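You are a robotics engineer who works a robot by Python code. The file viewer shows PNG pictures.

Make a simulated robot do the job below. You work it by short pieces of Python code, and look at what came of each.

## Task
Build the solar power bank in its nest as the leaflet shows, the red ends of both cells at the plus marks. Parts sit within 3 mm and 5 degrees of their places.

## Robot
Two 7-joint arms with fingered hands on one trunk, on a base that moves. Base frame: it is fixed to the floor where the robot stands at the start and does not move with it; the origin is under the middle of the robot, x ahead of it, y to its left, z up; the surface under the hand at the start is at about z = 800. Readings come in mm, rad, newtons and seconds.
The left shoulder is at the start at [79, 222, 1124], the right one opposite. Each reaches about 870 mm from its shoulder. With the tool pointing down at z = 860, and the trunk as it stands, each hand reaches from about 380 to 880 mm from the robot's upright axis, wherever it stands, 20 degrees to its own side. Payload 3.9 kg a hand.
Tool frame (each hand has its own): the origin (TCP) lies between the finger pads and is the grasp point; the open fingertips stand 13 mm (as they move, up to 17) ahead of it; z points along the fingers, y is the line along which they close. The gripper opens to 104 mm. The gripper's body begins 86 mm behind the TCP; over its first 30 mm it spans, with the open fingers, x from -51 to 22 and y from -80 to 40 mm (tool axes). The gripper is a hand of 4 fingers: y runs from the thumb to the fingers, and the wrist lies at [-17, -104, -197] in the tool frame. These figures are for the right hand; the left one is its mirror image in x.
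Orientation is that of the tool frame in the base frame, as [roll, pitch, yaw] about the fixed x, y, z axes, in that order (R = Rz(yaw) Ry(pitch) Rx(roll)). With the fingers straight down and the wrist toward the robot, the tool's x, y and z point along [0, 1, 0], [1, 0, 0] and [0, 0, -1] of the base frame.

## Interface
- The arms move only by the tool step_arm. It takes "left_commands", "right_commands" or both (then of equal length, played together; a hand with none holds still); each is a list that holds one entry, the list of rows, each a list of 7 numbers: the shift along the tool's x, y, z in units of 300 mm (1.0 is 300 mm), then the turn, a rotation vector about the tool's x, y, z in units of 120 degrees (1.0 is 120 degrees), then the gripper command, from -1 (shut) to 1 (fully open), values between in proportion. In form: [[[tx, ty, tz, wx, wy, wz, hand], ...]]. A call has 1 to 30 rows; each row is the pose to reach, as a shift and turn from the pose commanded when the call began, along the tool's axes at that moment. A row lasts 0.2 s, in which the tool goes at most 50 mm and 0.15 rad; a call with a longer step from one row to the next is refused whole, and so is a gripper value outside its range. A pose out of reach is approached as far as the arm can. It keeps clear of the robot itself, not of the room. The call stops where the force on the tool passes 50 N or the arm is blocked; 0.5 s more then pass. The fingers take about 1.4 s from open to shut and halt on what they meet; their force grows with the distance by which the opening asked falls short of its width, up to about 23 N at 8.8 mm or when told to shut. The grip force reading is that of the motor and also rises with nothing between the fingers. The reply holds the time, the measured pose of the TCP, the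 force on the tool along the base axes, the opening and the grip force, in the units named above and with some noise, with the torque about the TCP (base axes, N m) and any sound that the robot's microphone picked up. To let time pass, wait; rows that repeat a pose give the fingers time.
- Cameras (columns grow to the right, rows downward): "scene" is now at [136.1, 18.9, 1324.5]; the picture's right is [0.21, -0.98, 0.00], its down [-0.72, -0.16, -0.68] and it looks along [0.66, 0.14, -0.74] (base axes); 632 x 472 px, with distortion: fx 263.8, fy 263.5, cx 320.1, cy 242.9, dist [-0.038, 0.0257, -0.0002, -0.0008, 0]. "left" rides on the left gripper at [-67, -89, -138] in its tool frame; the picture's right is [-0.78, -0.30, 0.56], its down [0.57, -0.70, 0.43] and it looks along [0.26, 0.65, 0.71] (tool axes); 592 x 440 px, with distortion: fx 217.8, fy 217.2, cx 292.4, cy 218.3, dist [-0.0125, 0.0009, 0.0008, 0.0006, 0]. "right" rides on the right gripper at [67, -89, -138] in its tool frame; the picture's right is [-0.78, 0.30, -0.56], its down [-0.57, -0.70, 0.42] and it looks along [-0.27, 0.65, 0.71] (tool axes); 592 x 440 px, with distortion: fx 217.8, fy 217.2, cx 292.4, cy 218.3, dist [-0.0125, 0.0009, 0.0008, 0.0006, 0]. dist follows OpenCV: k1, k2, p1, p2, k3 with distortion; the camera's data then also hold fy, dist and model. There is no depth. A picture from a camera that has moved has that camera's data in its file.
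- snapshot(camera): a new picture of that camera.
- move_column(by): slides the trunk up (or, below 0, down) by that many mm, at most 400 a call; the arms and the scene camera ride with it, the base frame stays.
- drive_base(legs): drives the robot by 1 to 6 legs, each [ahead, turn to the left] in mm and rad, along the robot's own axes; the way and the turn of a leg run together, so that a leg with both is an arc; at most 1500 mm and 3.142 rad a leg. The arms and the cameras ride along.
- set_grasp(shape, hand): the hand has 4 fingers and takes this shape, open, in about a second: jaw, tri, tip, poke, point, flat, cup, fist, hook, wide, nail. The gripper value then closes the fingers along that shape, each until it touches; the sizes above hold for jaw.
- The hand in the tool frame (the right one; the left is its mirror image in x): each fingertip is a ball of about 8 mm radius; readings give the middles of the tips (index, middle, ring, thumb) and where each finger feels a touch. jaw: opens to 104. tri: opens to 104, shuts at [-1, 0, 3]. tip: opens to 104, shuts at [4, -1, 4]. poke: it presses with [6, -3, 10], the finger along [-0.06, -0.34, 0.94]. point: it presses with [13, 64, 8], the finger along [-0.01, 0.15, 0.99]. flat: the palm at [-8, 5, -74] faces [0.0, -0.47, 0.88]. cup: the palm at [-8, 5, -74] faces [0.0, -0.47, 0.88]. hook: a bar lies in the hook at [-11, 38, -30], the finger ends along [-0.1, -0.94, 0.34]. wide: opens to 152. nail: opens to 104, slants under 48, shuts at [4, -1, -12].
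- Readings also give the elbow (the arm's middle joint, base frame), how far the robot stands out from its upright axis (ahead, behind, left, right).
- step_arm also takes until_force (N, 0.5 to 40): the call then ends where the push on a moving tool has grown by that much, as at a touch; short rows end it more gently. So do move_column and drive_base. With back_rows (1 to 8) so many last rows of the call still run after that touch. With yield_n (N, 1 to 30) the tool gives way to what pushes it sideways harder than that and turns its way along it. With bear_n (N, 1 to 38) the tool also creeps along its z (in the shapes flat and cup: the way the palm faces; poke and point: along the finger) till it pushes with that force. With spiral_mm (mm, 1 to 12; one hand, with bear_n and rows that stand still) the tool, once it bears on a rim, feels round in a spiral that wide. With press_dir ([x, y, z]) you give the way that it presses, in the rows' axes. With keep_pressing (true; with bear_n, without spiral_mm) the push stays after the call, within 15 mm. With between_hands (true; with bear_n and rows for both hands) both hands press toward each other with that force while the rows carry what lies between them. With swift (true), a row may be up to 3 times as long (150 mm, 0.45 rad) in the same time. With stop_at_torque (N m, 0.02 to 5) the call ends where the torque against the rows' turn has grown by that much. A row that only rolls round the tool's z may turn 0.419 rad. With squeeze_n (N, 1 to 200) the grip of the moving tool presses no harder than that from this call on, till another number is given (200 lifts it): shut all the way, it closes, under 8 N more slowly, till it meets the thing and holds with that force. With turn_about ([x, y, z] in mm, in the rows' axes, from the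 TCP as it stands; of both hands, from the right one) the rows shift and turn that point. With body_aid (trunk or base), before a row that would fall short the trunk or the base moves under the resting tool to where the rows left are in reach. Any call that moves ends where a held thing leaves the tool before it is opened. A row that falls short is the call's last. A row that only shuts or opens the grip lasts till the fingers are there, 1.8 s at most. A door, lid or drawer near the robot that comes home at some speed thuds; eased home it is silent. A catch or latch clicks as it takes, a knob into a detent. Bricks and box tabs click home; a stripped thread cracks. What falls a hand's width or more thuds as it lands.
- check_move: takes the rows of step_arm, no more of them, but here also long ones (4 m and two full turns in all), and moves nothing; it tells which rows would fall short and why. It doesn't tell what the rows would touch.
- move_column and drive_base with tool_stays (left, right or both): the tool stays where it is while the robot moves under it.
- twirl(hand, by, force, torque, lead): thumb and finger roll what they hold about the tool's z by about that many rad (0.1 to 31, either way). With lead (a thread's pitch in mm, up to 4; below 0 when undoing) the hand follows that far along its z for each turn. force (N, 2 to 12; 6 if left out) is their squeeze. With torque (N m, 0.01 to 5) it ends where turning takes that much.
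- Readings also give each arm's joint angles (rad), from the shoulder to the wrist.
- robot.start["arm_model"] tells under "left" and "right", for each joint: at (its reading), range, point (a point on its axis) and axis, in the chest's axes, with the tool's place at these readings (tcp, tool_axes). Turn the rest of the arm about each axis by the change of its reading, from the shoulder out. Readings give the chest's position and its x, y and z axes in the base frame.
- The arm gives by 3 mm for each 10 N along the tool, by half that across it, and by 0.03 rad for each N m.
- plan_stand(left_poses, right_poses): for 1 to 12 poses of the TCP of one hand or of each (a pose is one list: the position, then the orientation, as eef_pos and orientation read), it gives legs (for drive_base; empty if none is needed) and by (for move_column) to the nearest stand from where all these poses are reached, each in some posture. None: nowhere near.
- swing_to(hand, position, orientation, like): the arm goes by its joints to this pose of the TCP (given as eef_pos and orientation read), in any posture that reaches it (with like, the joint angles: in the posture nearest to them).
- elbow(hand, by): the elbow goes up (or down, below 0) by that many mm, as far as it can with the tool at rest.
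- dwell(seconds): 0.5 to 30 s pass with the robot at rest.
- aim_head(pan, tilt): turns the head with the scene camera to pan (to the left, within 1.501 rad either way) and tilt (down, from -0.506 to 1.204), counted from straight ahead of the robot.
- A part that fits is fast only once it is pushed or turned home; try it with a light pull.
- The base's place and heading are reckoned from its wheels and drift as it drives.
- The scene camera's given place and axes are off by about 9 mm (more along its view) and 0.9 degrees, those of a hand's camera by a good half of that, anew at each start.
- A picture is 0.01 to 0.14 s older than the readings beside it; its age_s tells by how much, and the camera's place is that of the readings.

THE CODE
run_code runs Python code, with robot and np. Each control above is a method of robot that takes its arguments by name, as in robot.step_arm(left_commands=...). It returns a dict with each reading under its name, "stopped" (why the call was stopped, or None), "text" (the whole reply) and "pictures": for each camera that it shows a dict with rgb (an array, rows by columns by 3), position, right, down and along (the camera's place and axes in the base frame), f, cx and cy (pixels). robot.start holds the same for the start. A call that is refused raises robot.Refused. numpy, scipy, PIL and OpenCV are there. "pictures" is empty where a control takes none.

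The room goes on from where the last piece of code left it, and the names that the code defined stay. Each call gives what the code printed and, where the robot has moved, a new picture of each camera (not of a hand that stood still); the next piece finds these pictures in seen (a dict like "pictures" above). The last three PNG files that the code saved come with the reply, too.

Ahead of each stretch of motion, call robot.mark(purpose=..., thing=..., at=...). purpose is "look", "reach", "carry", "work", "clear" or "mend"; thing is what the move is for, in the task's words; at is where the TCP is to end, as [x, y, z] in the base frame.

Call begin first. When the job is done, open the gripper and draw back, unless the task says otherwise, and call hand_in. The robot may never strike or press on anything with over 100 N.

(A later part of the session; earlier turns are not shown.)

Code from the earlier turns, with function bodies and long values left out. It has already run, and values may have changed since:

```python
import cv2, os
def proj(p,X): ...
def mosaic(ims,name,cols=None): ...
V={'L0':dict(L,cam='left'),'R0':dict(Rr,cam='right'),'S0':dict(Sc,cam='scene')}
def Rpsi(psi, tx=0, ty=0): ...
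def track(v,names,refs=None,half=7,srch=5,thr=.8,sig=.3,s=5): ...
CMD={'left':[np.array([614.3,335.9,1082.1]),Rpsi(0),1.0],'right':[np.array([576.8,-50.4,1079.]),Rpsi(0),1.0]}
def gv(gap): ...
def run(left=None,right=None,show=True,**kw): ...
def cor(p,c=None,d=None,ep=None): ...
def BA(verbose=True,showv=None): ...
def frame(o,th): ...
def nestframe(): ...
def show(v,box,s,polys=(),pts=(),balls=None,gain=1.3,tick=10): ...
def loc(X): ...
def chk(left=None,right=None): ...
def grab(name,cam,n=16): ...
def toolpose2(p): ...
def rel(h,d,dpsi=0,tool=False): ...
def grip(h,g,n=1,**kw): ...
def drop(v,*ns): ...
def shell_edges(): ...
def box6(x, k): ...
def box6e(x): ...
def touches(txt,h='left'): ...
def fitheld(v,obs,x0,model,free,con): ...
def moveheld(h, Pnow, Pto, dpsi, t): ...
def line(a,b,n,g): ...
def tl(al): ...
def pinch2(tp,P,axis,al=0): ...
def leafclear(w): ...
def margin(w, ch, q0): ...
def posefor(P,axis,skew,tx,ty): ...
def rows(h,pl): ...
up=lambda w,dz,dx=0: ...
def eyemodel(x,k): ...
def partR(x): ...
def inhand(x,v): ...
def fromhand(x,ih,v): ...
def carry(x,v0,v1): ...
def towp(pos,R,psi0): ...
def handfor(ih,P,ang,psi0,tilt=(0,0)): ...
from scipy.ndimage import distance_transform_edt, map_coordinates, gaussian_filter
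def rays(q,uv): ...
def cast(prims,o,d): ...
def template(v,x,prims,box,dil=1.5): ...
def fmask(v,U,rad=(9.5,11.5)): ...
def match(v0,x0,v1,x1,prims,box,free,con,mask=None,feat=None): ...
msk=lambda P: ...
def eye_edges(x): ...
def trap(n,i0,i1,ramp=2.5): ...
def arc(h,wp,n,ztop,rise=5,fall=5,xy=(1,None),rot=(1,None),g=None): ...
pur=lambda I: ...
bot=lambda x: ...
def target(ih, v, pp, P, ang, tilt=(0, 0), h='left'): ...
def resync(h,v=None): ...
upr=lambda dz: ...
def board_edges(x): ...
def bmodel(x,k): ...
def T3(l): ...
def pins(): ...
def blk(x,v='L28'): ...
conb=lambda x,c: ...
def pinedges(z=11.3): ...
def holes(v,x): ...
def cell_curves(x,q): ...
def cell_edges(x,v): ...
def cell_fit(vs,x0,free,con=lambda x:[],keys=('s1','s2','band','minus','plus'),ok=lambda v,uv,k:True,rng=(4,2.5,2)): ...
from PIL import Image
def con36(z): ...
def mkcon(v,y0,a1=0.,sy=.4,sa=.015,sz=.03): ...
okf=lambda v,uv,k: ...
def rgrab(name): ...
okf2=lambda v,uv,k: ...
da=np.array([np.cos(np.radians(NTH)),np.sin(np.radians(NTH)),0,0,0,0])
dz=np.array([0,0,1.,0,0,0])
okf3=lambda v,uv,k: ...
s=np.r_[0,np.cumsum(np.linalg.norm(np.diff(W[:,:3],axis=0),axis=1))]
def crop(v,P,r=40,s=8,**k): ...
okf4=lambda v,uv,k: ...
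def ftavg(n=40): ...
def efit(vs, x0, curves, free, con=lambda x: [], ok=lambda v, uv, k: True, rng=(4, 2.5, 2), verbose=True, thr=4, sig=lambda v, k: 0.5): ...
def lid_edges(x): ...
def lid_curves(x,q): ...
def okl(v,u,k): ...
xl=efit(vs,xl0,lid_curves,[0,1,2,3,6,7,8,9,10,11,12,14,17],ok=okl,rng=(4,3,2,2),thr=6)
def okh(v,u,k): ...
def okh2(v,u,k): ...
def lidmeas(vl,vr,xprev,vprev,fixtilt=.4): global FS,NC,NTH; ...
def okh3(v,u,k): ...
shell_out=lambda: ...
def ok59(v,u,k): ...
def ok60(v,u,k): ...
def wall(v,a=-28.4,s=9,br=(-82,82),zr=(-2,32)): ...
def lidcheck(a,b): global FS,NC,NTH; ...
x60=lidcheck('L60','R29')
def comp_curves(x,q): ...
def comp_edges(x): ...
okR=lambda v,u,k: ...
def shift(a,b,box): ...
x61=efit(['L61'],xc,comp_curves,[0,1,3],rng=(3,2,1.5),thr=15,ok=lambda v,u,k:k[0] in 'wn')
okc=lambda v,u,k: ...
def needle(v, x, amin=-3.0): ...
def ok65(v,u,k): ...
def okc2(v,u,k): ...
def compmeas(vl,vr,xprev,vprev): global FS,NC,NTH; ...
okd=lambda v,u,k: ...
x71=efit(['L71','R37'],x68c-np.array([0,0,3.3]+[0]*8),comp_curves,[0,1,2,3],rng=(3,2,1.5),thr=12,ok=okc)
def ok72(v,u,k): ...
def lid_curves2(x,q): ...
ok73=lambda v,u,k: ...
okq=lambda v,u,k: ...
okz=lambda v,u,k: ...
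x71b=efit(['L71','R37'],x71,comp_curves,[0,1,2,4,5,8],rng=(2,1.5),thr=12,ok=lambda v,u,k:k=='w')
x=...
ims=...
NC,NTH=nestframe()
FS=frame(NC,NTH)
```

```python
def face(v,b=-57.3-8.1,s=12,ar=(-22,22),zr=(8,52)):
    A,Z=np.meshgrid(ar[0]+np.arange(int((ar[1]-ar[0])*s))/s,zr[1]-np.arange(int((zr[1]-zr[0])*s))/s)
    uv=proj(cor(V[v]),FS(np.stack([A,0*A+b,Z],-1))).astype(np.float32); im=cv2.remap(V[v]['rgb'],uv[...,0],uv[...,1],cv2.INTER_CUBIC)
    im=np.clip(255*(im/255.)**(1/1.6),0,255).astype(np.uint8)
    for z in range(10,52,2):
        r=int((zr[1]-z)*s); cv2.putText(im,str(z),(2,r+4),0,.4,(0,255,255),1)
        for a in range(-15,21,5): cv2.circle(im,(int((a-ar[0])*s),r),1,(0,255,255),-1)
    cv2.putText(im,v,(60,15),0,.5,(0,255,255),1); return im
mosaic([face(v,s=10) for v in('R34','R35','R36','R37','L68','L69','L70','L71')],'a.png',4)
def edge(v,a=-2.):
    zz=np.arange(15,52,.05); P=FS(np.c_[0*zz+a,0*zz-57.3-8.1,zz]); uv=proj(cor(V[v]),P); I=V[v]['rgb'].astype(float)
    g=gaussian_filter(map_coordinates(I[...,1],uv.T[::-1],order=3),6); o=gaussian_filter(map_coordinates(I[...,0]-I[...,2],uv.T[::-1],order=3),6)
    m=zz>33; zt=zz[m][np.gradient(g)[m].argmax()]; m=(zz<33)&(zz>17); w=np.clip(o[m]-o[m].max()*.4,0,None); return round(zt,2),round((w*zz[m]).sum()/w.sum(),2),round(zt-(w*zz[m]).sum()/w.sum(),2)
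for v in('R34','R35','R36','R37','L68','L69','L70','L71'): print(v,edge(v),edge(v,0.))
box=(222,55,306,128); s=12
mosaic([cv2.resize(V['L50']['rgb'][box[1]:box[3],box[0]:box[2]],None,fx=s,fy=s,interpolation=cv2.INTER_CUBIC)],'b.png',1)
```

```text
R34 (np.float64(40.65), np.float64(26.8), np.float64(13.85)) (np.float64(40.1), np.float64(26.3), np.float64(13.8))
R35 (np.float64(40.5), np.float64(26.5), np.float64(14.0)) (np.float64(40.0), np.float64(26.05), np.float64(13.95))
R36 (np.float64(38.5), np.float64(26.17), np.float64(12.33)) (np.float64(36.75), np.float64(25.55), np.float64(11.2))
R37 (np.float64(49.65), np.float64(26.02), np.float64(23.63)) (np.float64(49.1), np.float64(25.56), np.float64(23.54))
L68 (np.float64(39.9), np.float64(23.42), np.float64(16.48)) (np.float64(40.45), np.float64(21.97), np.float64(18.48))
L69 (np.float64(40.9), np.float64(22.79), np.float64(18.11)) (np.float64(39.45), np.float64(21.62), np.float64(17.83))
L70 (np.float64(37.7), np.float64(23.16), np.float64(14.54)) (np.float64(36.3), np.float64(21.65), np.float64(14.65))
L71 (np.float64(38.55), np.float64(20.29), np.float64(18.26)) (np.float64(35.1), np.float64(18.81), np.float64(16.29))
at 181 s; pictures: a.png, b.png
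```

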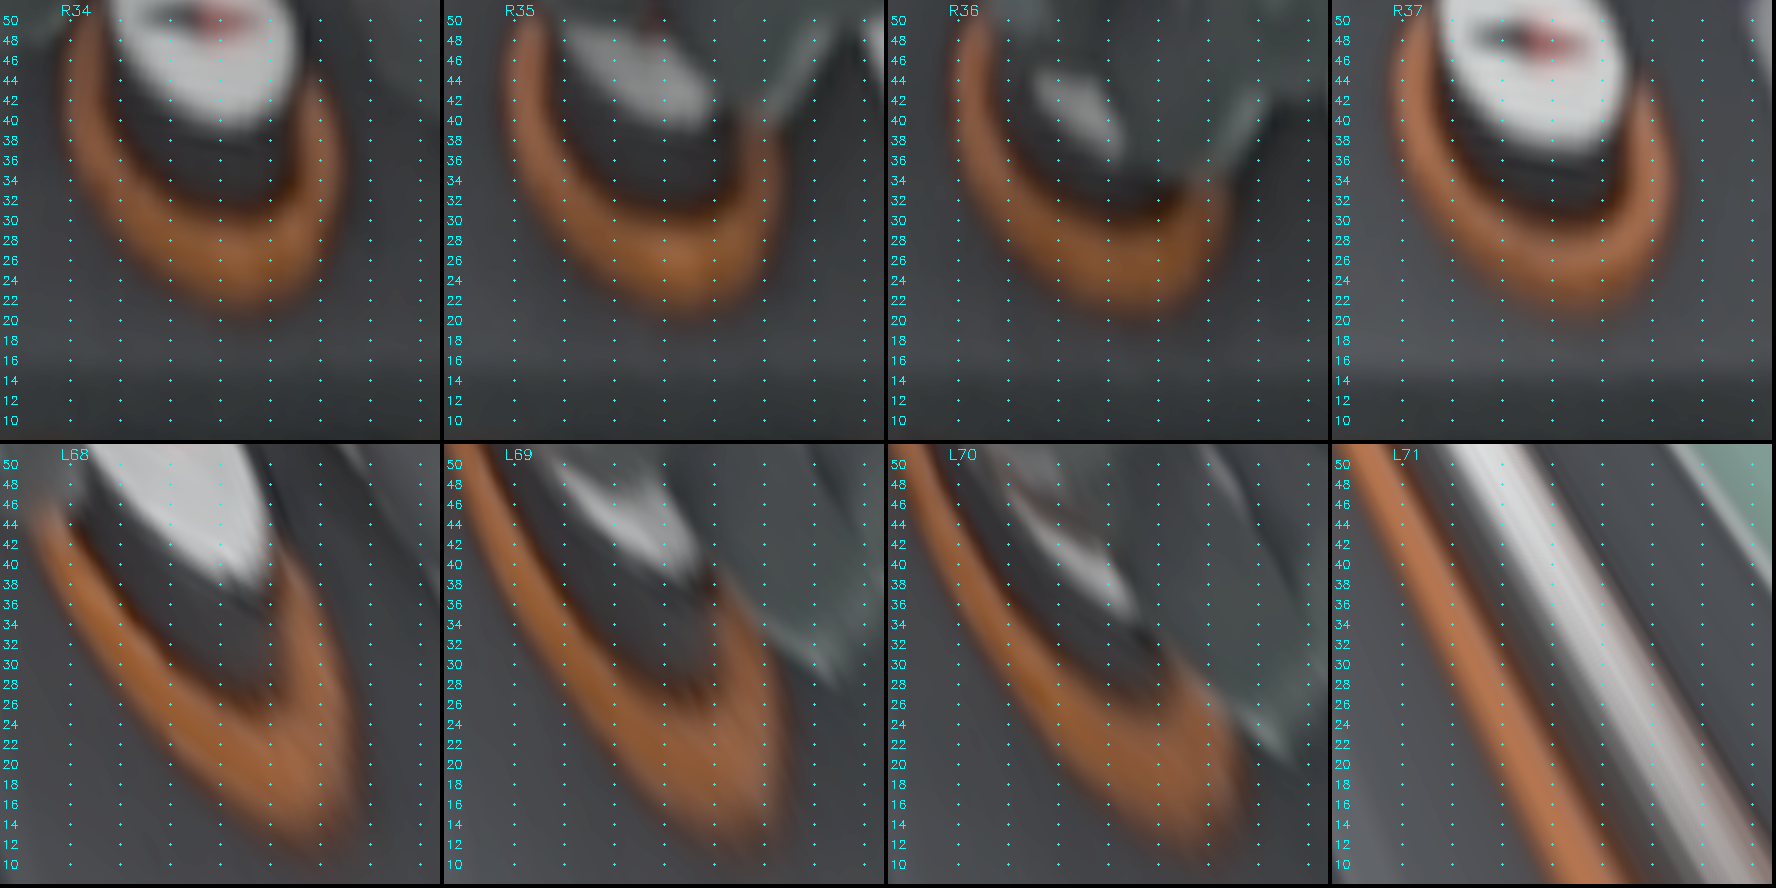

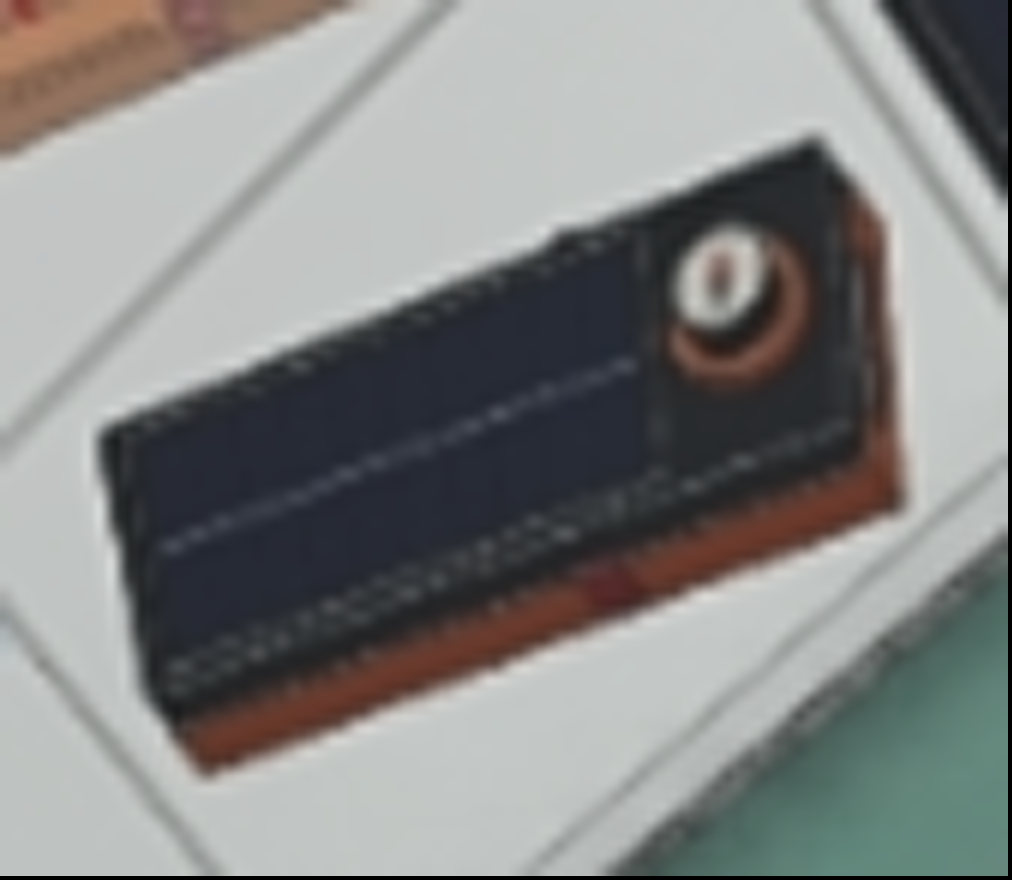

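```python
track('R23',['pNL','pFR','pNR','pFL','sFR','sNR'],refs=['R3','R16']); BA(False); NC,NTH=nestframe(); FS=frame(NC,NTH)
def prof(v,ar,b=-75.):
    zz=np.arange(0,34,.1); A,Z=np.meshgrid(np.linspace(*ar,12),zz); uv=proj(cor(V[v]),FS(np.stack([A,0*A+b,Z],-1)))
    return zz,np.stack([map_coordinates(V[v]['rgb'][...,k].astype(float),[uv[...,1],uv[...,0]],order=3).mean(1) for k in range(3)],-1)
im=np.full((900,1400,3),255,np.uint8); cols=[(0,0,0),(255,0,0),(0,160,0),(0,0,255),(200,0,200)]
for j,ar in enumerate(((-26,-20),(19,24))):
    for z in range(0,34,2): cv2.line(im,(z*40+20,j*450),(z*40+20,j*450+430),(220,220,220),1); cv2.putText(im,str(z),(z*40+14,j*450+445),0,.45,(0,0,0),1)
    for i,v in enumerate(('R23','R27','R28','R30','R37')):
        zz,p=prof(v,ar); cv2.polylines(im,[np.c_[zz*40+20,j*450+430-p[:,1]*2.8].astype(np.int32)],False,cols[i],1,cv2.LINE_AA); cv2.putText(im,v,(1100+i*55,20),0,.5,cols[i],1)
Image.fromarray(im).save('a.png')
mosaic([face(v,b=-75,s=8,ar=(-34,34),zr=(-4,34)) for v in('R23','R27','R28','R37','L67','L68')],'b.png',2)
```

```text
R23 pFR 1.00 (-0.7 0.3); pNR 1.00 (-0.6 0.4); sFR 0.98 (-0.1 1.5); sNR 0.98 (0.1 0.7)
at 181 s; pictures: a.png, b.png
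```

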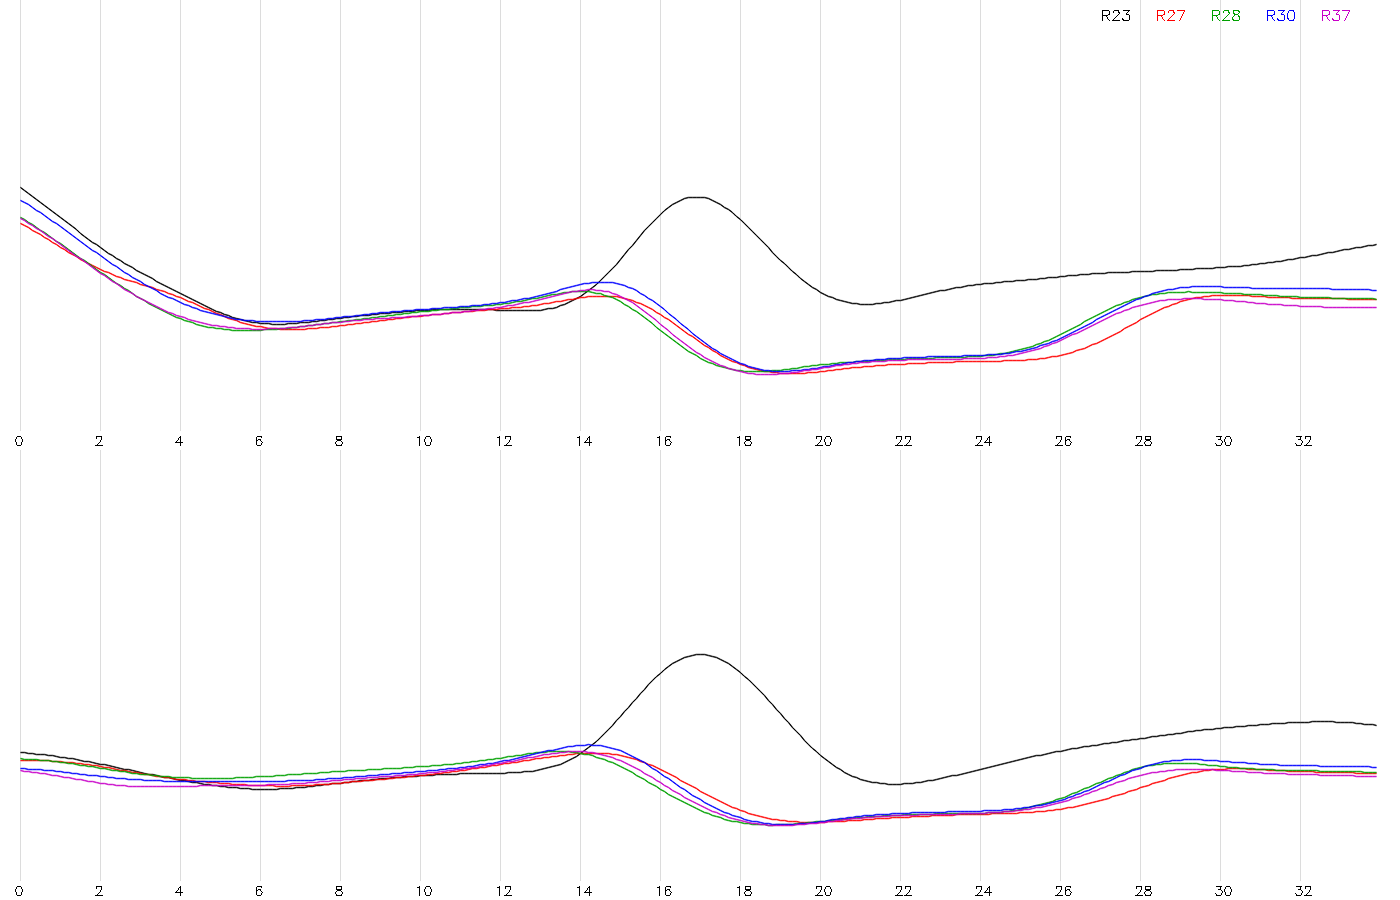

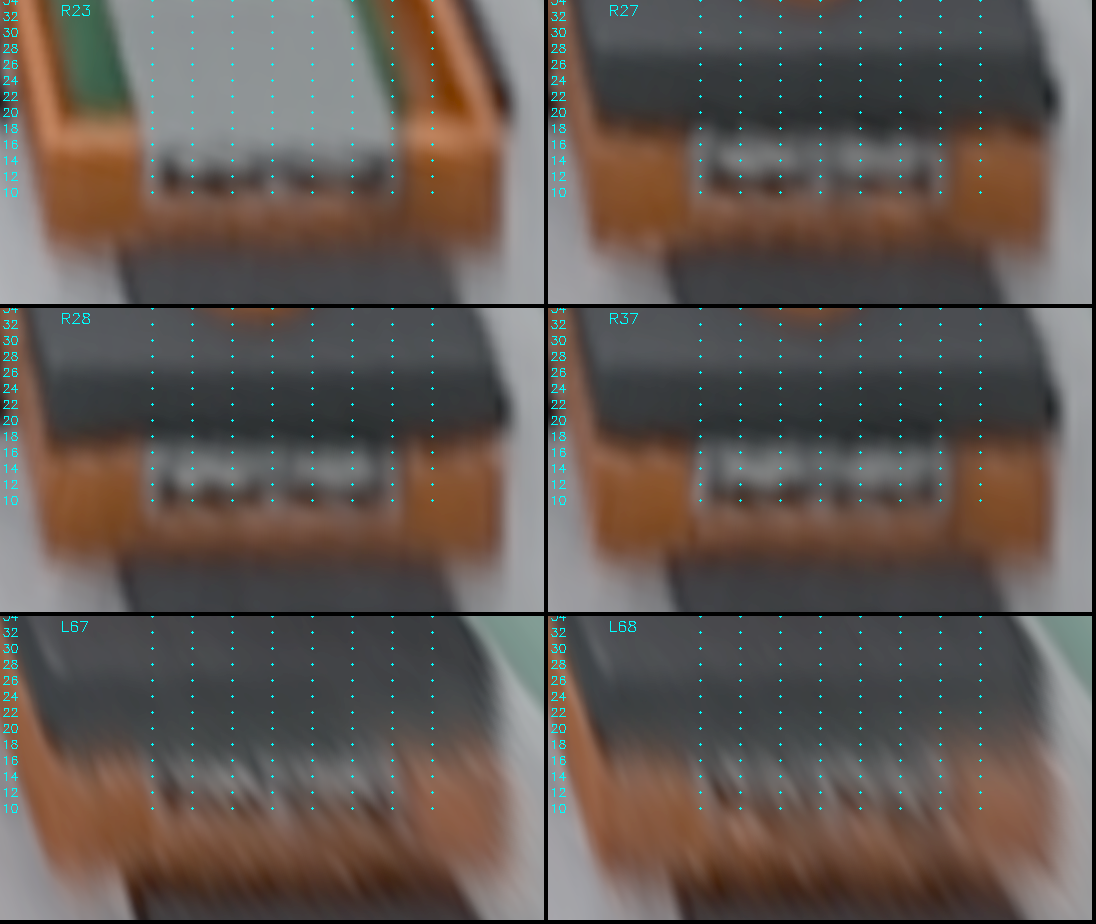

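```python
t,R=toolpose2(V['L71']); c=np.array(rel('left',[0,0,0])); off=t-c[:3]; print(off)
w=np.array(list(FS((0.6,12,27.3))-Rpsi(c[3])@np.array([0,-.7,0])-off)+[c[3]+.2,0,0]); print(w,c)
robot.mark(purpose='work',thing='try the lid with a light pull',at=list(w[:3]))
g=CMD['left'][2]
pl=[(c+(w-c)*np.array([f1,f1,f2,f1,1,1]),g) for f1,f2 in((.3,.1),(.7,.3),(1,.55),(1,.78),(1,.93),(1,1))]
r=run(pl,until_force=3)
grab('L72','left'); t,R=toolpose2(V['L72']); e=loc(t); print(np.round(e,2))
if not r['stopped'] and abs(e[0]-1.3)<2:
    r=run([(w,-1),(w,-1)],squeeze_n=10)
    grab('L73','left'); grab('R38','right')
    r=run([(up(w,d),-1) for d in(1,2,3,3,3)],until_force=4)
    grab('L74','left'); grab('R39','right')
    for nm,box in dict(block=(78,150,124,160),shellcorner=(66,147,80,156),ring=(70,108,106,136)).items(): print(nm,shift('R38','R39',box))
    mosaic([show(v,(40,95,135,165),9,balls=[],gain=1.6) for v in('R38','R39')]+[show(v,(300,200,430,310),6,balls=[],gain=1.6,tick=20) for v in('L73','L74')],'a.png',2)
```

```text
[-0.86695656  0.20743064 -0.08491488]
[543.48700647  68.52364194 837.68018048  -2.59582358   0.           0.        ] [540.4         57.6        868.9         -2.79582358   0.20584389  -0.        ]
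left t 182.7 pos [543.5, 69.0, 838.1] psi -2.4 z [ 0.004  0.001 -1.   ] F [1.0, -1.1, 0.7] T [0.0, -0.06, 0.01] gap 77.2 gf 0.1 stop None
   | left joints allow a turn about the tool's z of: [1.396, -1.222]
   meas-cmd left [0.  0.5 0.4] [ 0.05 -0.21  0.2 ] tips [-11.3, 44.6, 4.5] [0.4, -46.1, 3.0] q [1.021, 1.047, -1.669, 2.36, 0.257, -1.326, 1.808]
[ 2.72 12.38 27.71]
left t 185.0 pos [543.8, 68.8, 837.8] psi -2.4 z [ 0.002  0.001 -1.   ] F [1.1, -0.5, -0.2] T [-0.02, 0.01, -0.03] gap 51.8 gf 10.4 stop None
   | left_mean force: [0.83, -0.05, 0.03] | left_touch: [[-10.0, 26.0, 4.1], [10.8, 26.2, 4.2], -, [0.2, -31.6, 3.4]] | right_mean force: [0.03, 0.29, 0.05] | left joints allow a turn about the tool's z of: [1.396, -1.222]
   meas-cmd left [0.3 0.3 0.1] [ 0.05 -0.09  0.2 ] tips [-10.5, 32.2, 3.7] [0.0, -38.1, 2.9] q [1.021, 1.047, -1.669, 2.358, 0.257, -1.325, 1.808]
left t 186.1 pos [542.8, 67.7, 839.8] psi -2.3 z [ 0.004 -0.002 -1.   ] F [2.2, 0.1, -1.8] T [0.01, -0.05, 0.02] gap 51.7 gf 10.3 stop None
   | left_mean force: [1.98, 0.26, -1.35] | left_touch: [[-9.9, 26.1, 3.5], [12.1, 25.7, 4.0], -, [-0.8, -32.3, 2.6]] | right_mean force: [-0.02, -0.21, -0.17] | left joints allow a turn about the tool's z of: [1.396, -1.222]
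   meas-cmd left [-0.7 -0.8 -0.9] [-0.12 -0.2   0.32] tips [-10.5, 32.2, 3.7] [1.0, -38.0, 3.6] q [1.023, 1.047, -1.667, 2.365, 0.258, -1.332, 1.808]
block [-0.05  0.02]
shellcorner [0.07 0.08]
ring [-0.33 -0.04]
at 186 s; pictures: scene, left, a.png
```

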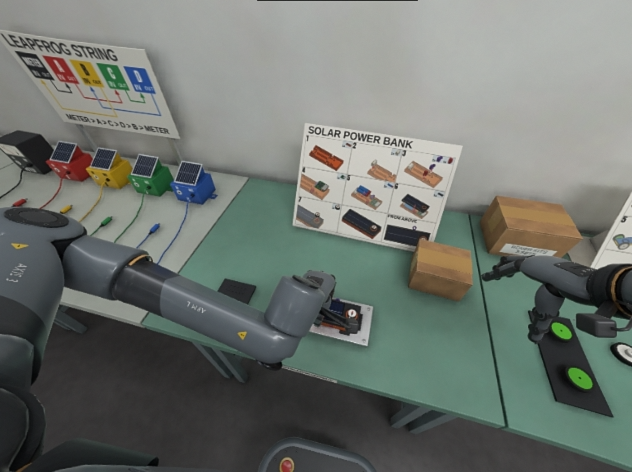

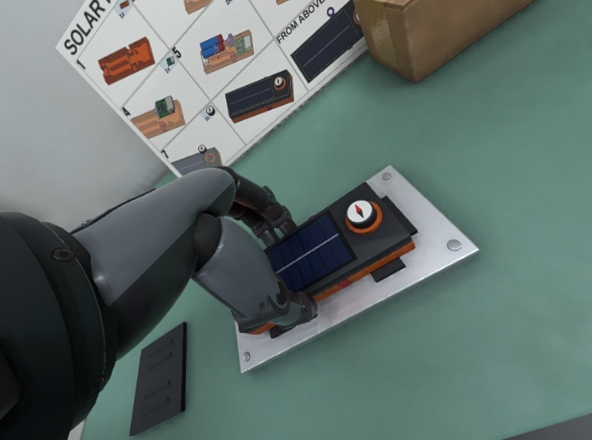

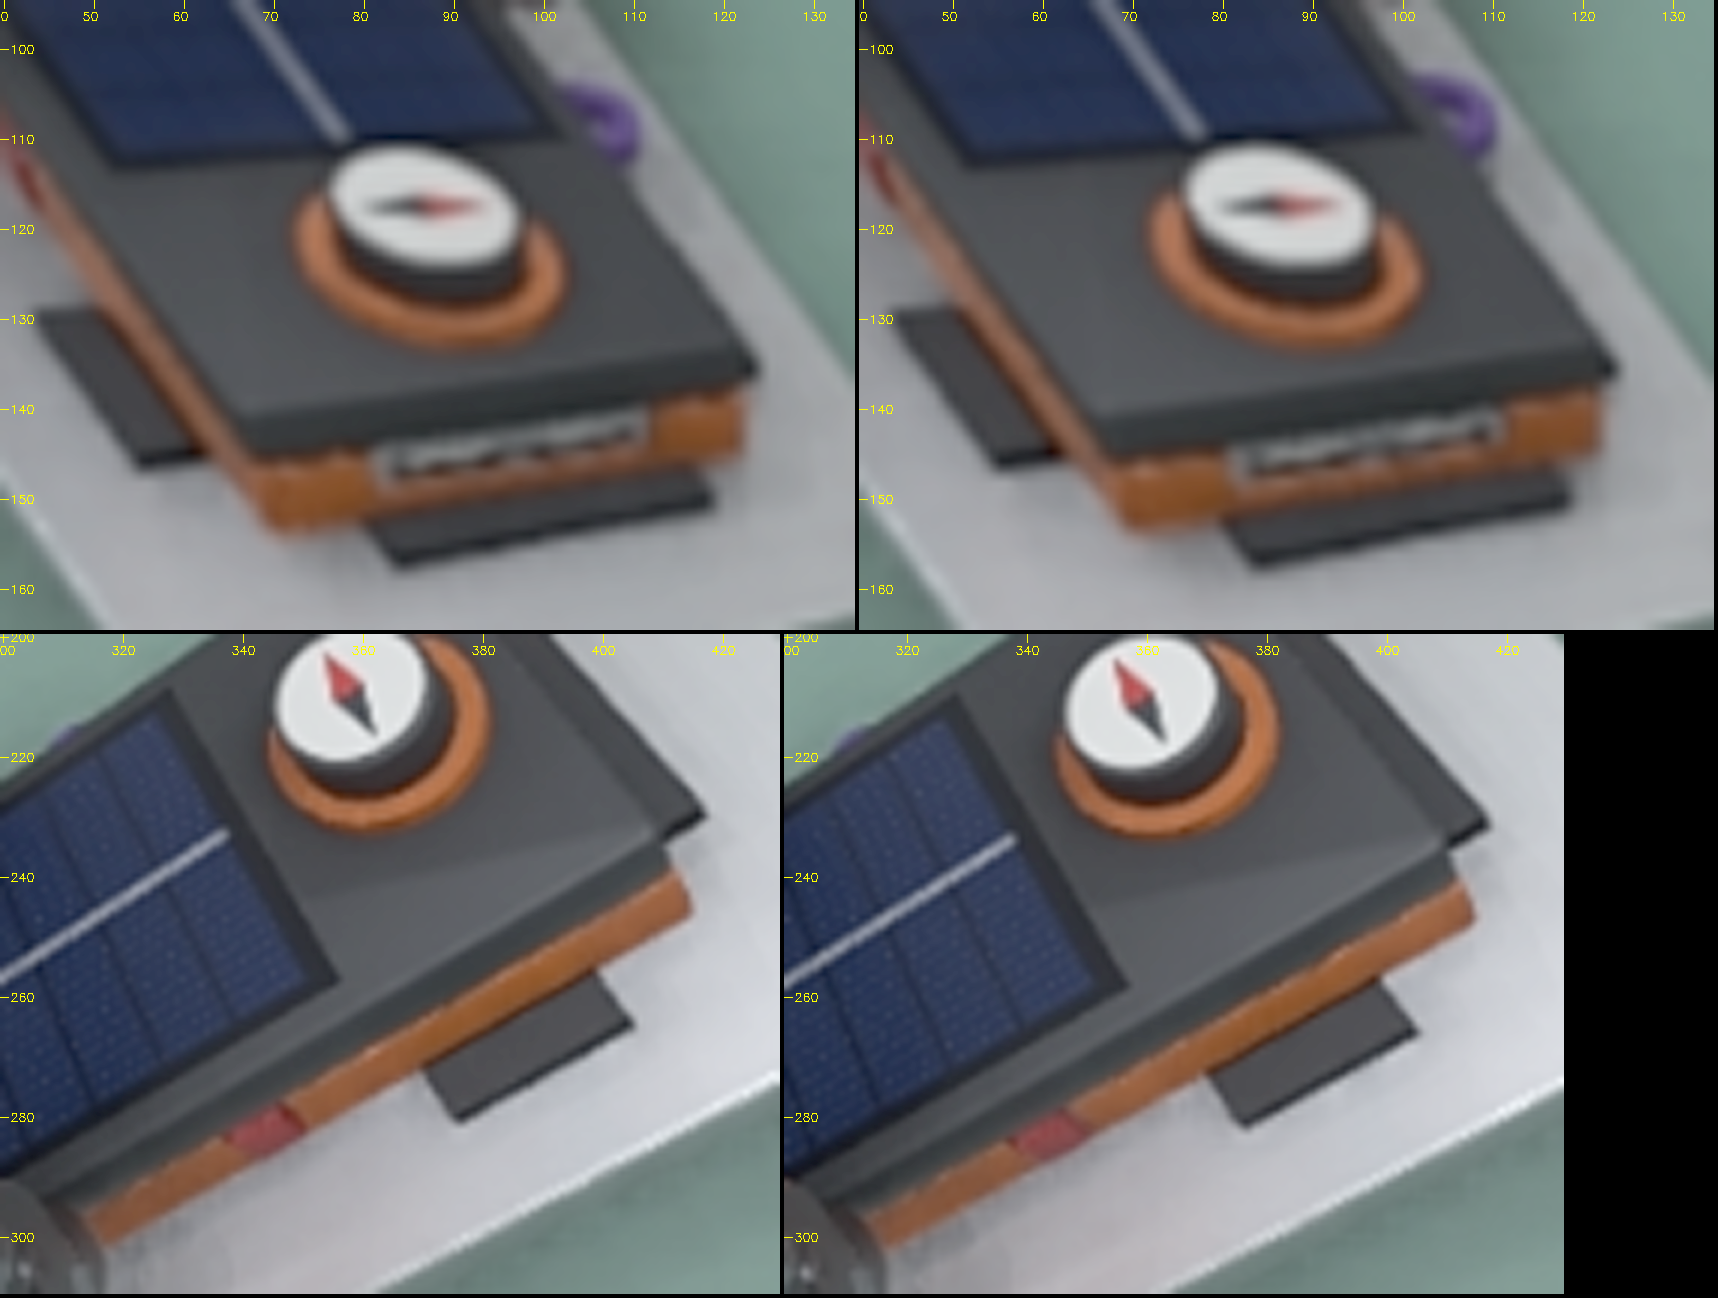

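```python
for nm,box in dict(eyelet=(104,101,114,114),lidfar=(44,41,62,52),blockNL=(3,77,12,84),plate=(62,44,76,52),lidfront=(92,133,122,140),shellR=(112,139,126,148)).items(): print(nm,shift('R38','R39',box))
for nm,box in dict(block=(372,272,392,284),button=(335,278,352,290),lidcorner=(348,250,362,264),shellcorner=(405,240,420,252),shellL=(250,330,275,340)).items(): print('L',nm,shift('L73','L74',box))
mosaic([show(v,(0,25,130,125),6,balls=[],gain=1.6,tick=20) for v in('R38','R39')]+[show(v,(225,290,315,350),9,balls=[],gain=1.6,tick=20) for v in('L73','L74')],'a.png',2)
```

```text
eyelet [0.1 0.1]
lidfar [ 0.1  -0.01]
blockNL [ 0.09 -0.47]
plate [ 0.19 -0.9 ]
lidfront [ 0.11 -0.02]
shellR [0.09 0.1 ]
L block [0.15 0.7 ]
L button [0.09 0.14]
L lidcorner [0.21 0.25]
L shellcorner [-0.1   1.22]
L shellL [0.15 0.1 ]
at 186 s; pictures: a.png
```

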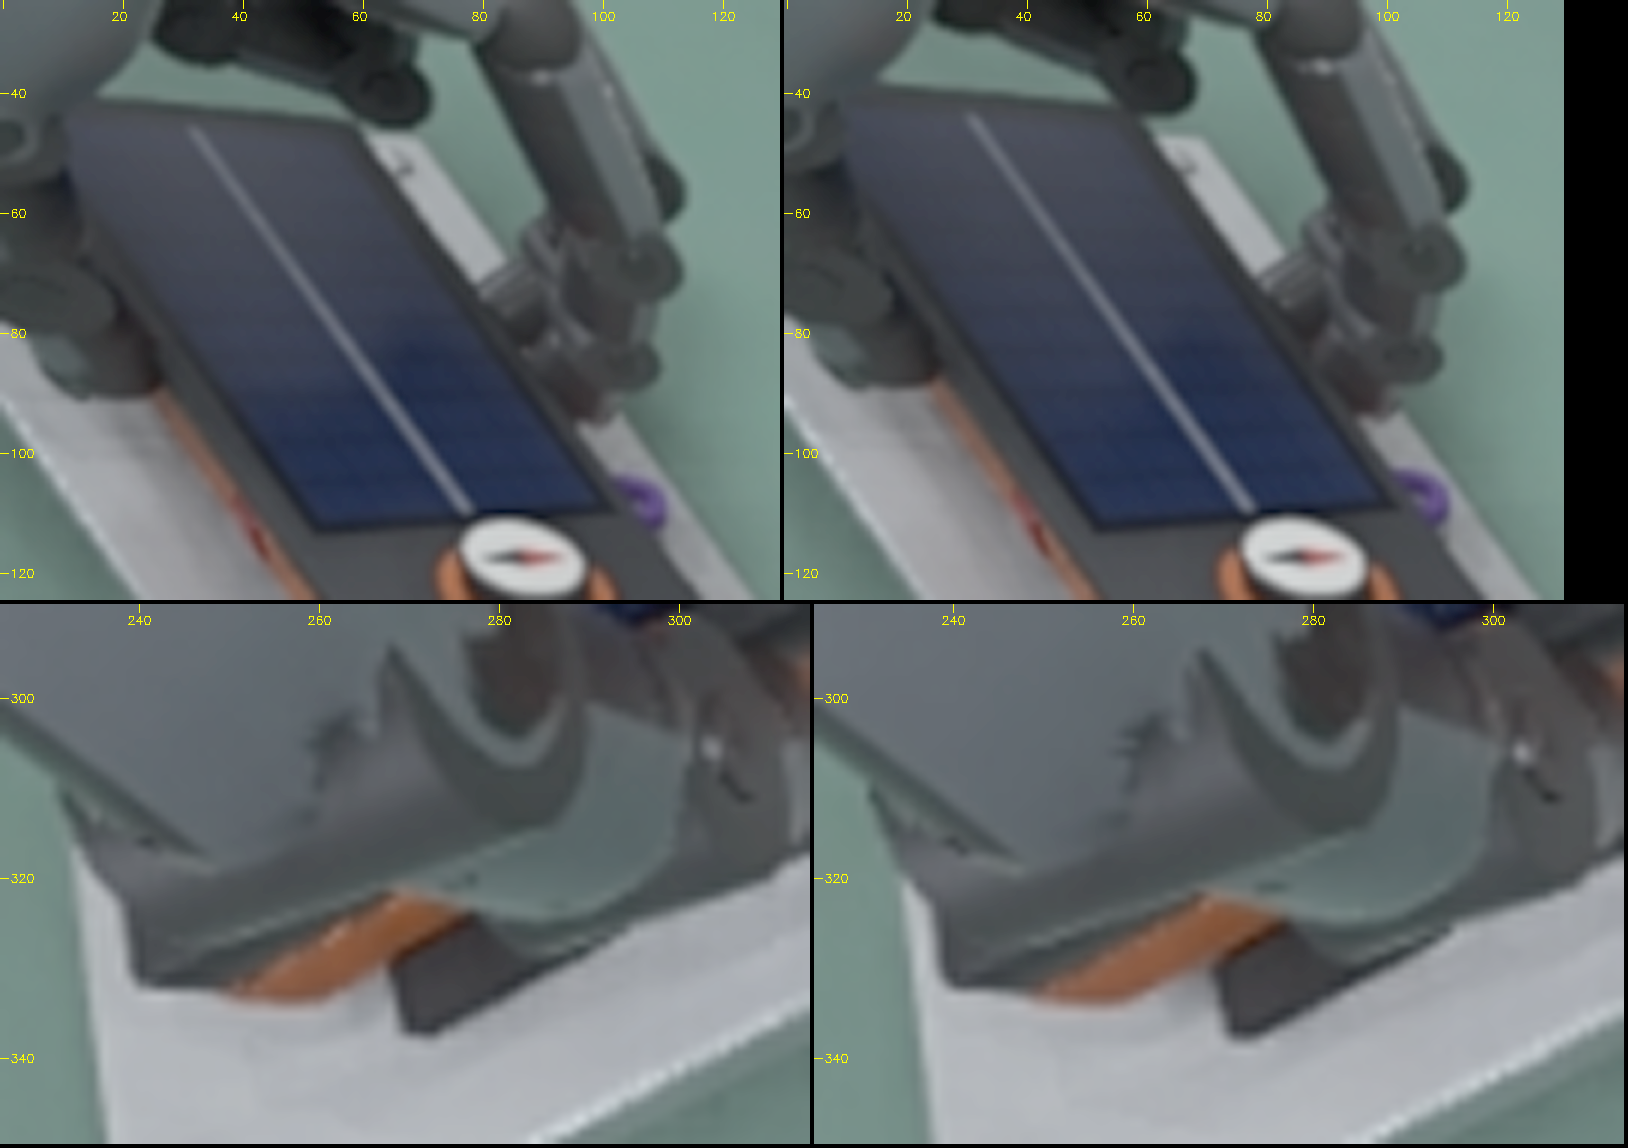

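```python
c=np.array(rel('left',[0,0,0]))
robot.mark(purpose='carry',thing='solar power bank, back down in its nest',at=list(w[:3]))
r=run([(c+f*.9*da-d*dz,-1) for f,d in((.5,1),(1,2.2),(1,3.4),(1,4.6),(1,5.8))],until_force=4)
resync('left'); c=np.array(rel('left',[0,0,0]))
grab('L75','left'); grab('R40','right')
mosaic([show(v,(0,25,130,165),6,balls=[],gain=1.6,tick=20) for v in('R38','R40')],'a.png',2)
```

```text
left t 188.0 pos [544.2, 68.6, 837.6] psi -2.3 z [ 0.002 -0.003 -1.   ] F [1.2, -0.1, 1.0] T [0.02, 0.01, 0.01] gap 51.3 gf 10.0 stop stopped in row 5 (left hand): the force on the tool changed by as much as was asked; the commanded pose now lies on the row's line, as far along as the tool got
   | left_touch: [[-10.3, 26.1, 3.8], [11.4, 25.5, 3.8], -, [0.7, -31.6, 2.3]] | left joints allow a turn about the tool's z of: [1.396, -1.222] | stopped in row 5 (left hand): the force on the tool changed by as much as was asked; the commanded pose now lies on the row's line, as far along as the tool got
   meas-cmd left [0. 0. 0.] [-0.18 -0.14  0.26] tips [-9.4, 31.0, 3.4] [-0.5, -38.5, 2.5] q [1.04, 1.047, -1.681, 2.36, 0.265, -1.321, 1.817]
at 188 s; pictures: scene, a.png
```

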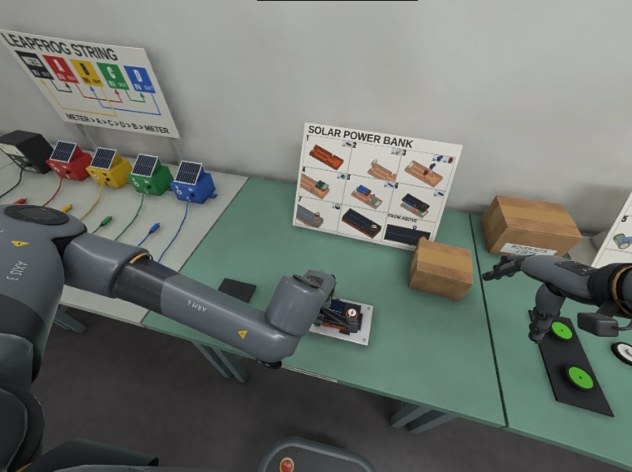

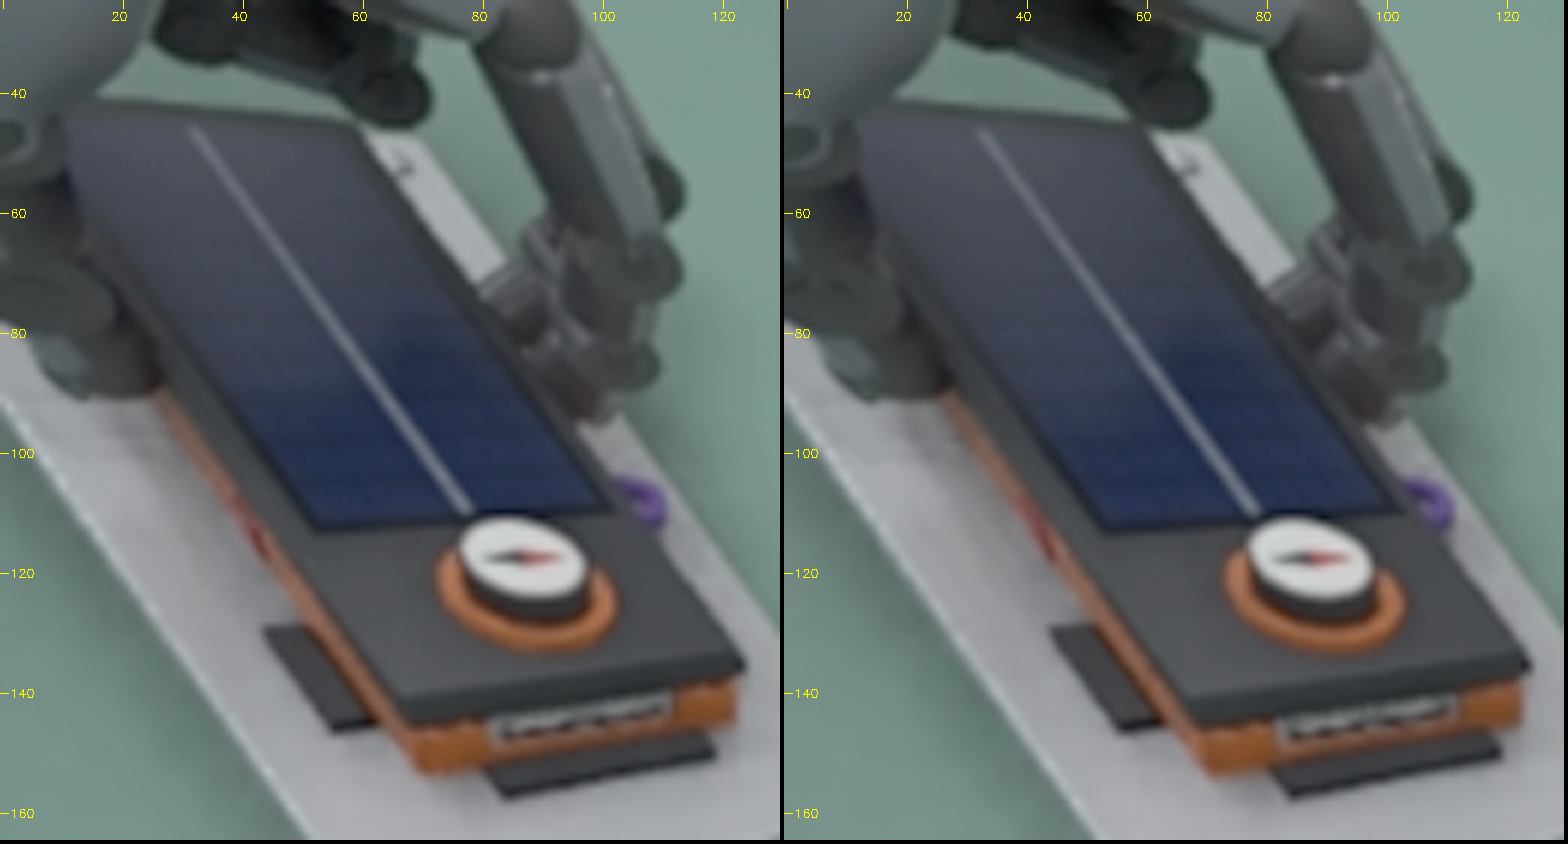

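```python
wend=np.array([575,190,945,-35,0,0.])
robot.mark(purpose='clear',thing='solar power bank',at=list(wend[:3]))
c=np.array(rel('left',[0,0,0]))
pl=[(c,gv(72)),(c+3*dz,gv(76)),(c+12*dz,gv(82)),(c+26*dz+np.array([1,2,0,0,0,0]),gv(88))]
q0=pl[-1][0]
for i,(f,fz) in enumerate(((.07,.2),(.2,.4),(.38,.58),(.57,.73),(.75,.85),(.89,.94),(.97,.99),(1,1))):
    q=q0+(wend-q0)*f; q[2]=q0[2]+(wend[2]-q0[2])*fz; q[0]=q0[0]+(wend[0]-q0[0])*fz; pl.append((q,gv(min(104,92+4*i))))
if chk(pl):
    r=run(pl,squeeze_n=200)
    grab('L76','left'); grab('R41','right'); grab('S15','scene')
    track('L76',['pNL','pFR','pNR','pFL','sFR','sNR','sNL','sFL'],refs=['L6','L7','L9','L37','L39','L42'])
    track('R41',['pNL','pFR','pNR','pFL','sFR','sNR'],refs=['R3','R16']); BA(False); NC,NTH=nestframe(); FS=frame(NC,NTH)
    xf_=np.array(list(FS((0.5,-.8,27.2)))+[NTH,0,0]+list(xl[6:]))
    mosaic([crop('L76',FS((0,0,20)),70,6,gain=1.5,polys=lid_edges(xf_)[:2],tick=20),crop('R41',FS((0,-5,22)),70,6,gain=1.6,polys=lid_edges(xf_)[:2],tick=20),crop('S15',FS((0,0,20)),52,8,gain=1.4,tick=20)],'a.png',2)
```

```text
['every row is in reach']
left t 191.8 pos [575.3, 189.6, 944.7] psi -35.2 z [ 0.003  0.003 -1.   ] F [-0.4, 0.2, -0.1] T [0.0, -0.02, -0.01] gap 100.0 gf 0.0 stop None
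   | left joints allow a turn about the tool's z of: [0.175, -0.349]
   meas-cmd left [ 0.3 -0.4 -0.3] [ 0.17 -0.16 -0.17] tips [-11.4, 58.9, 3.1] [0.8, -60.1, 1.7] q [1.574, 1.731, -1.948, 2.487, 0.913, -0.539, 0.792]
L76 pNL 0.98 (0.5 -0.4); pFR 0.99 (0.1 -0.2)
R41 pFR 1.00 (-0.0 0.5); pNR 1.00 (-0.1 0.5); sFR 0.98 (0.5 1.4); sNR 0.97 (0.7 0.9)
at 192 s; pictures: scene, left, a.png
```

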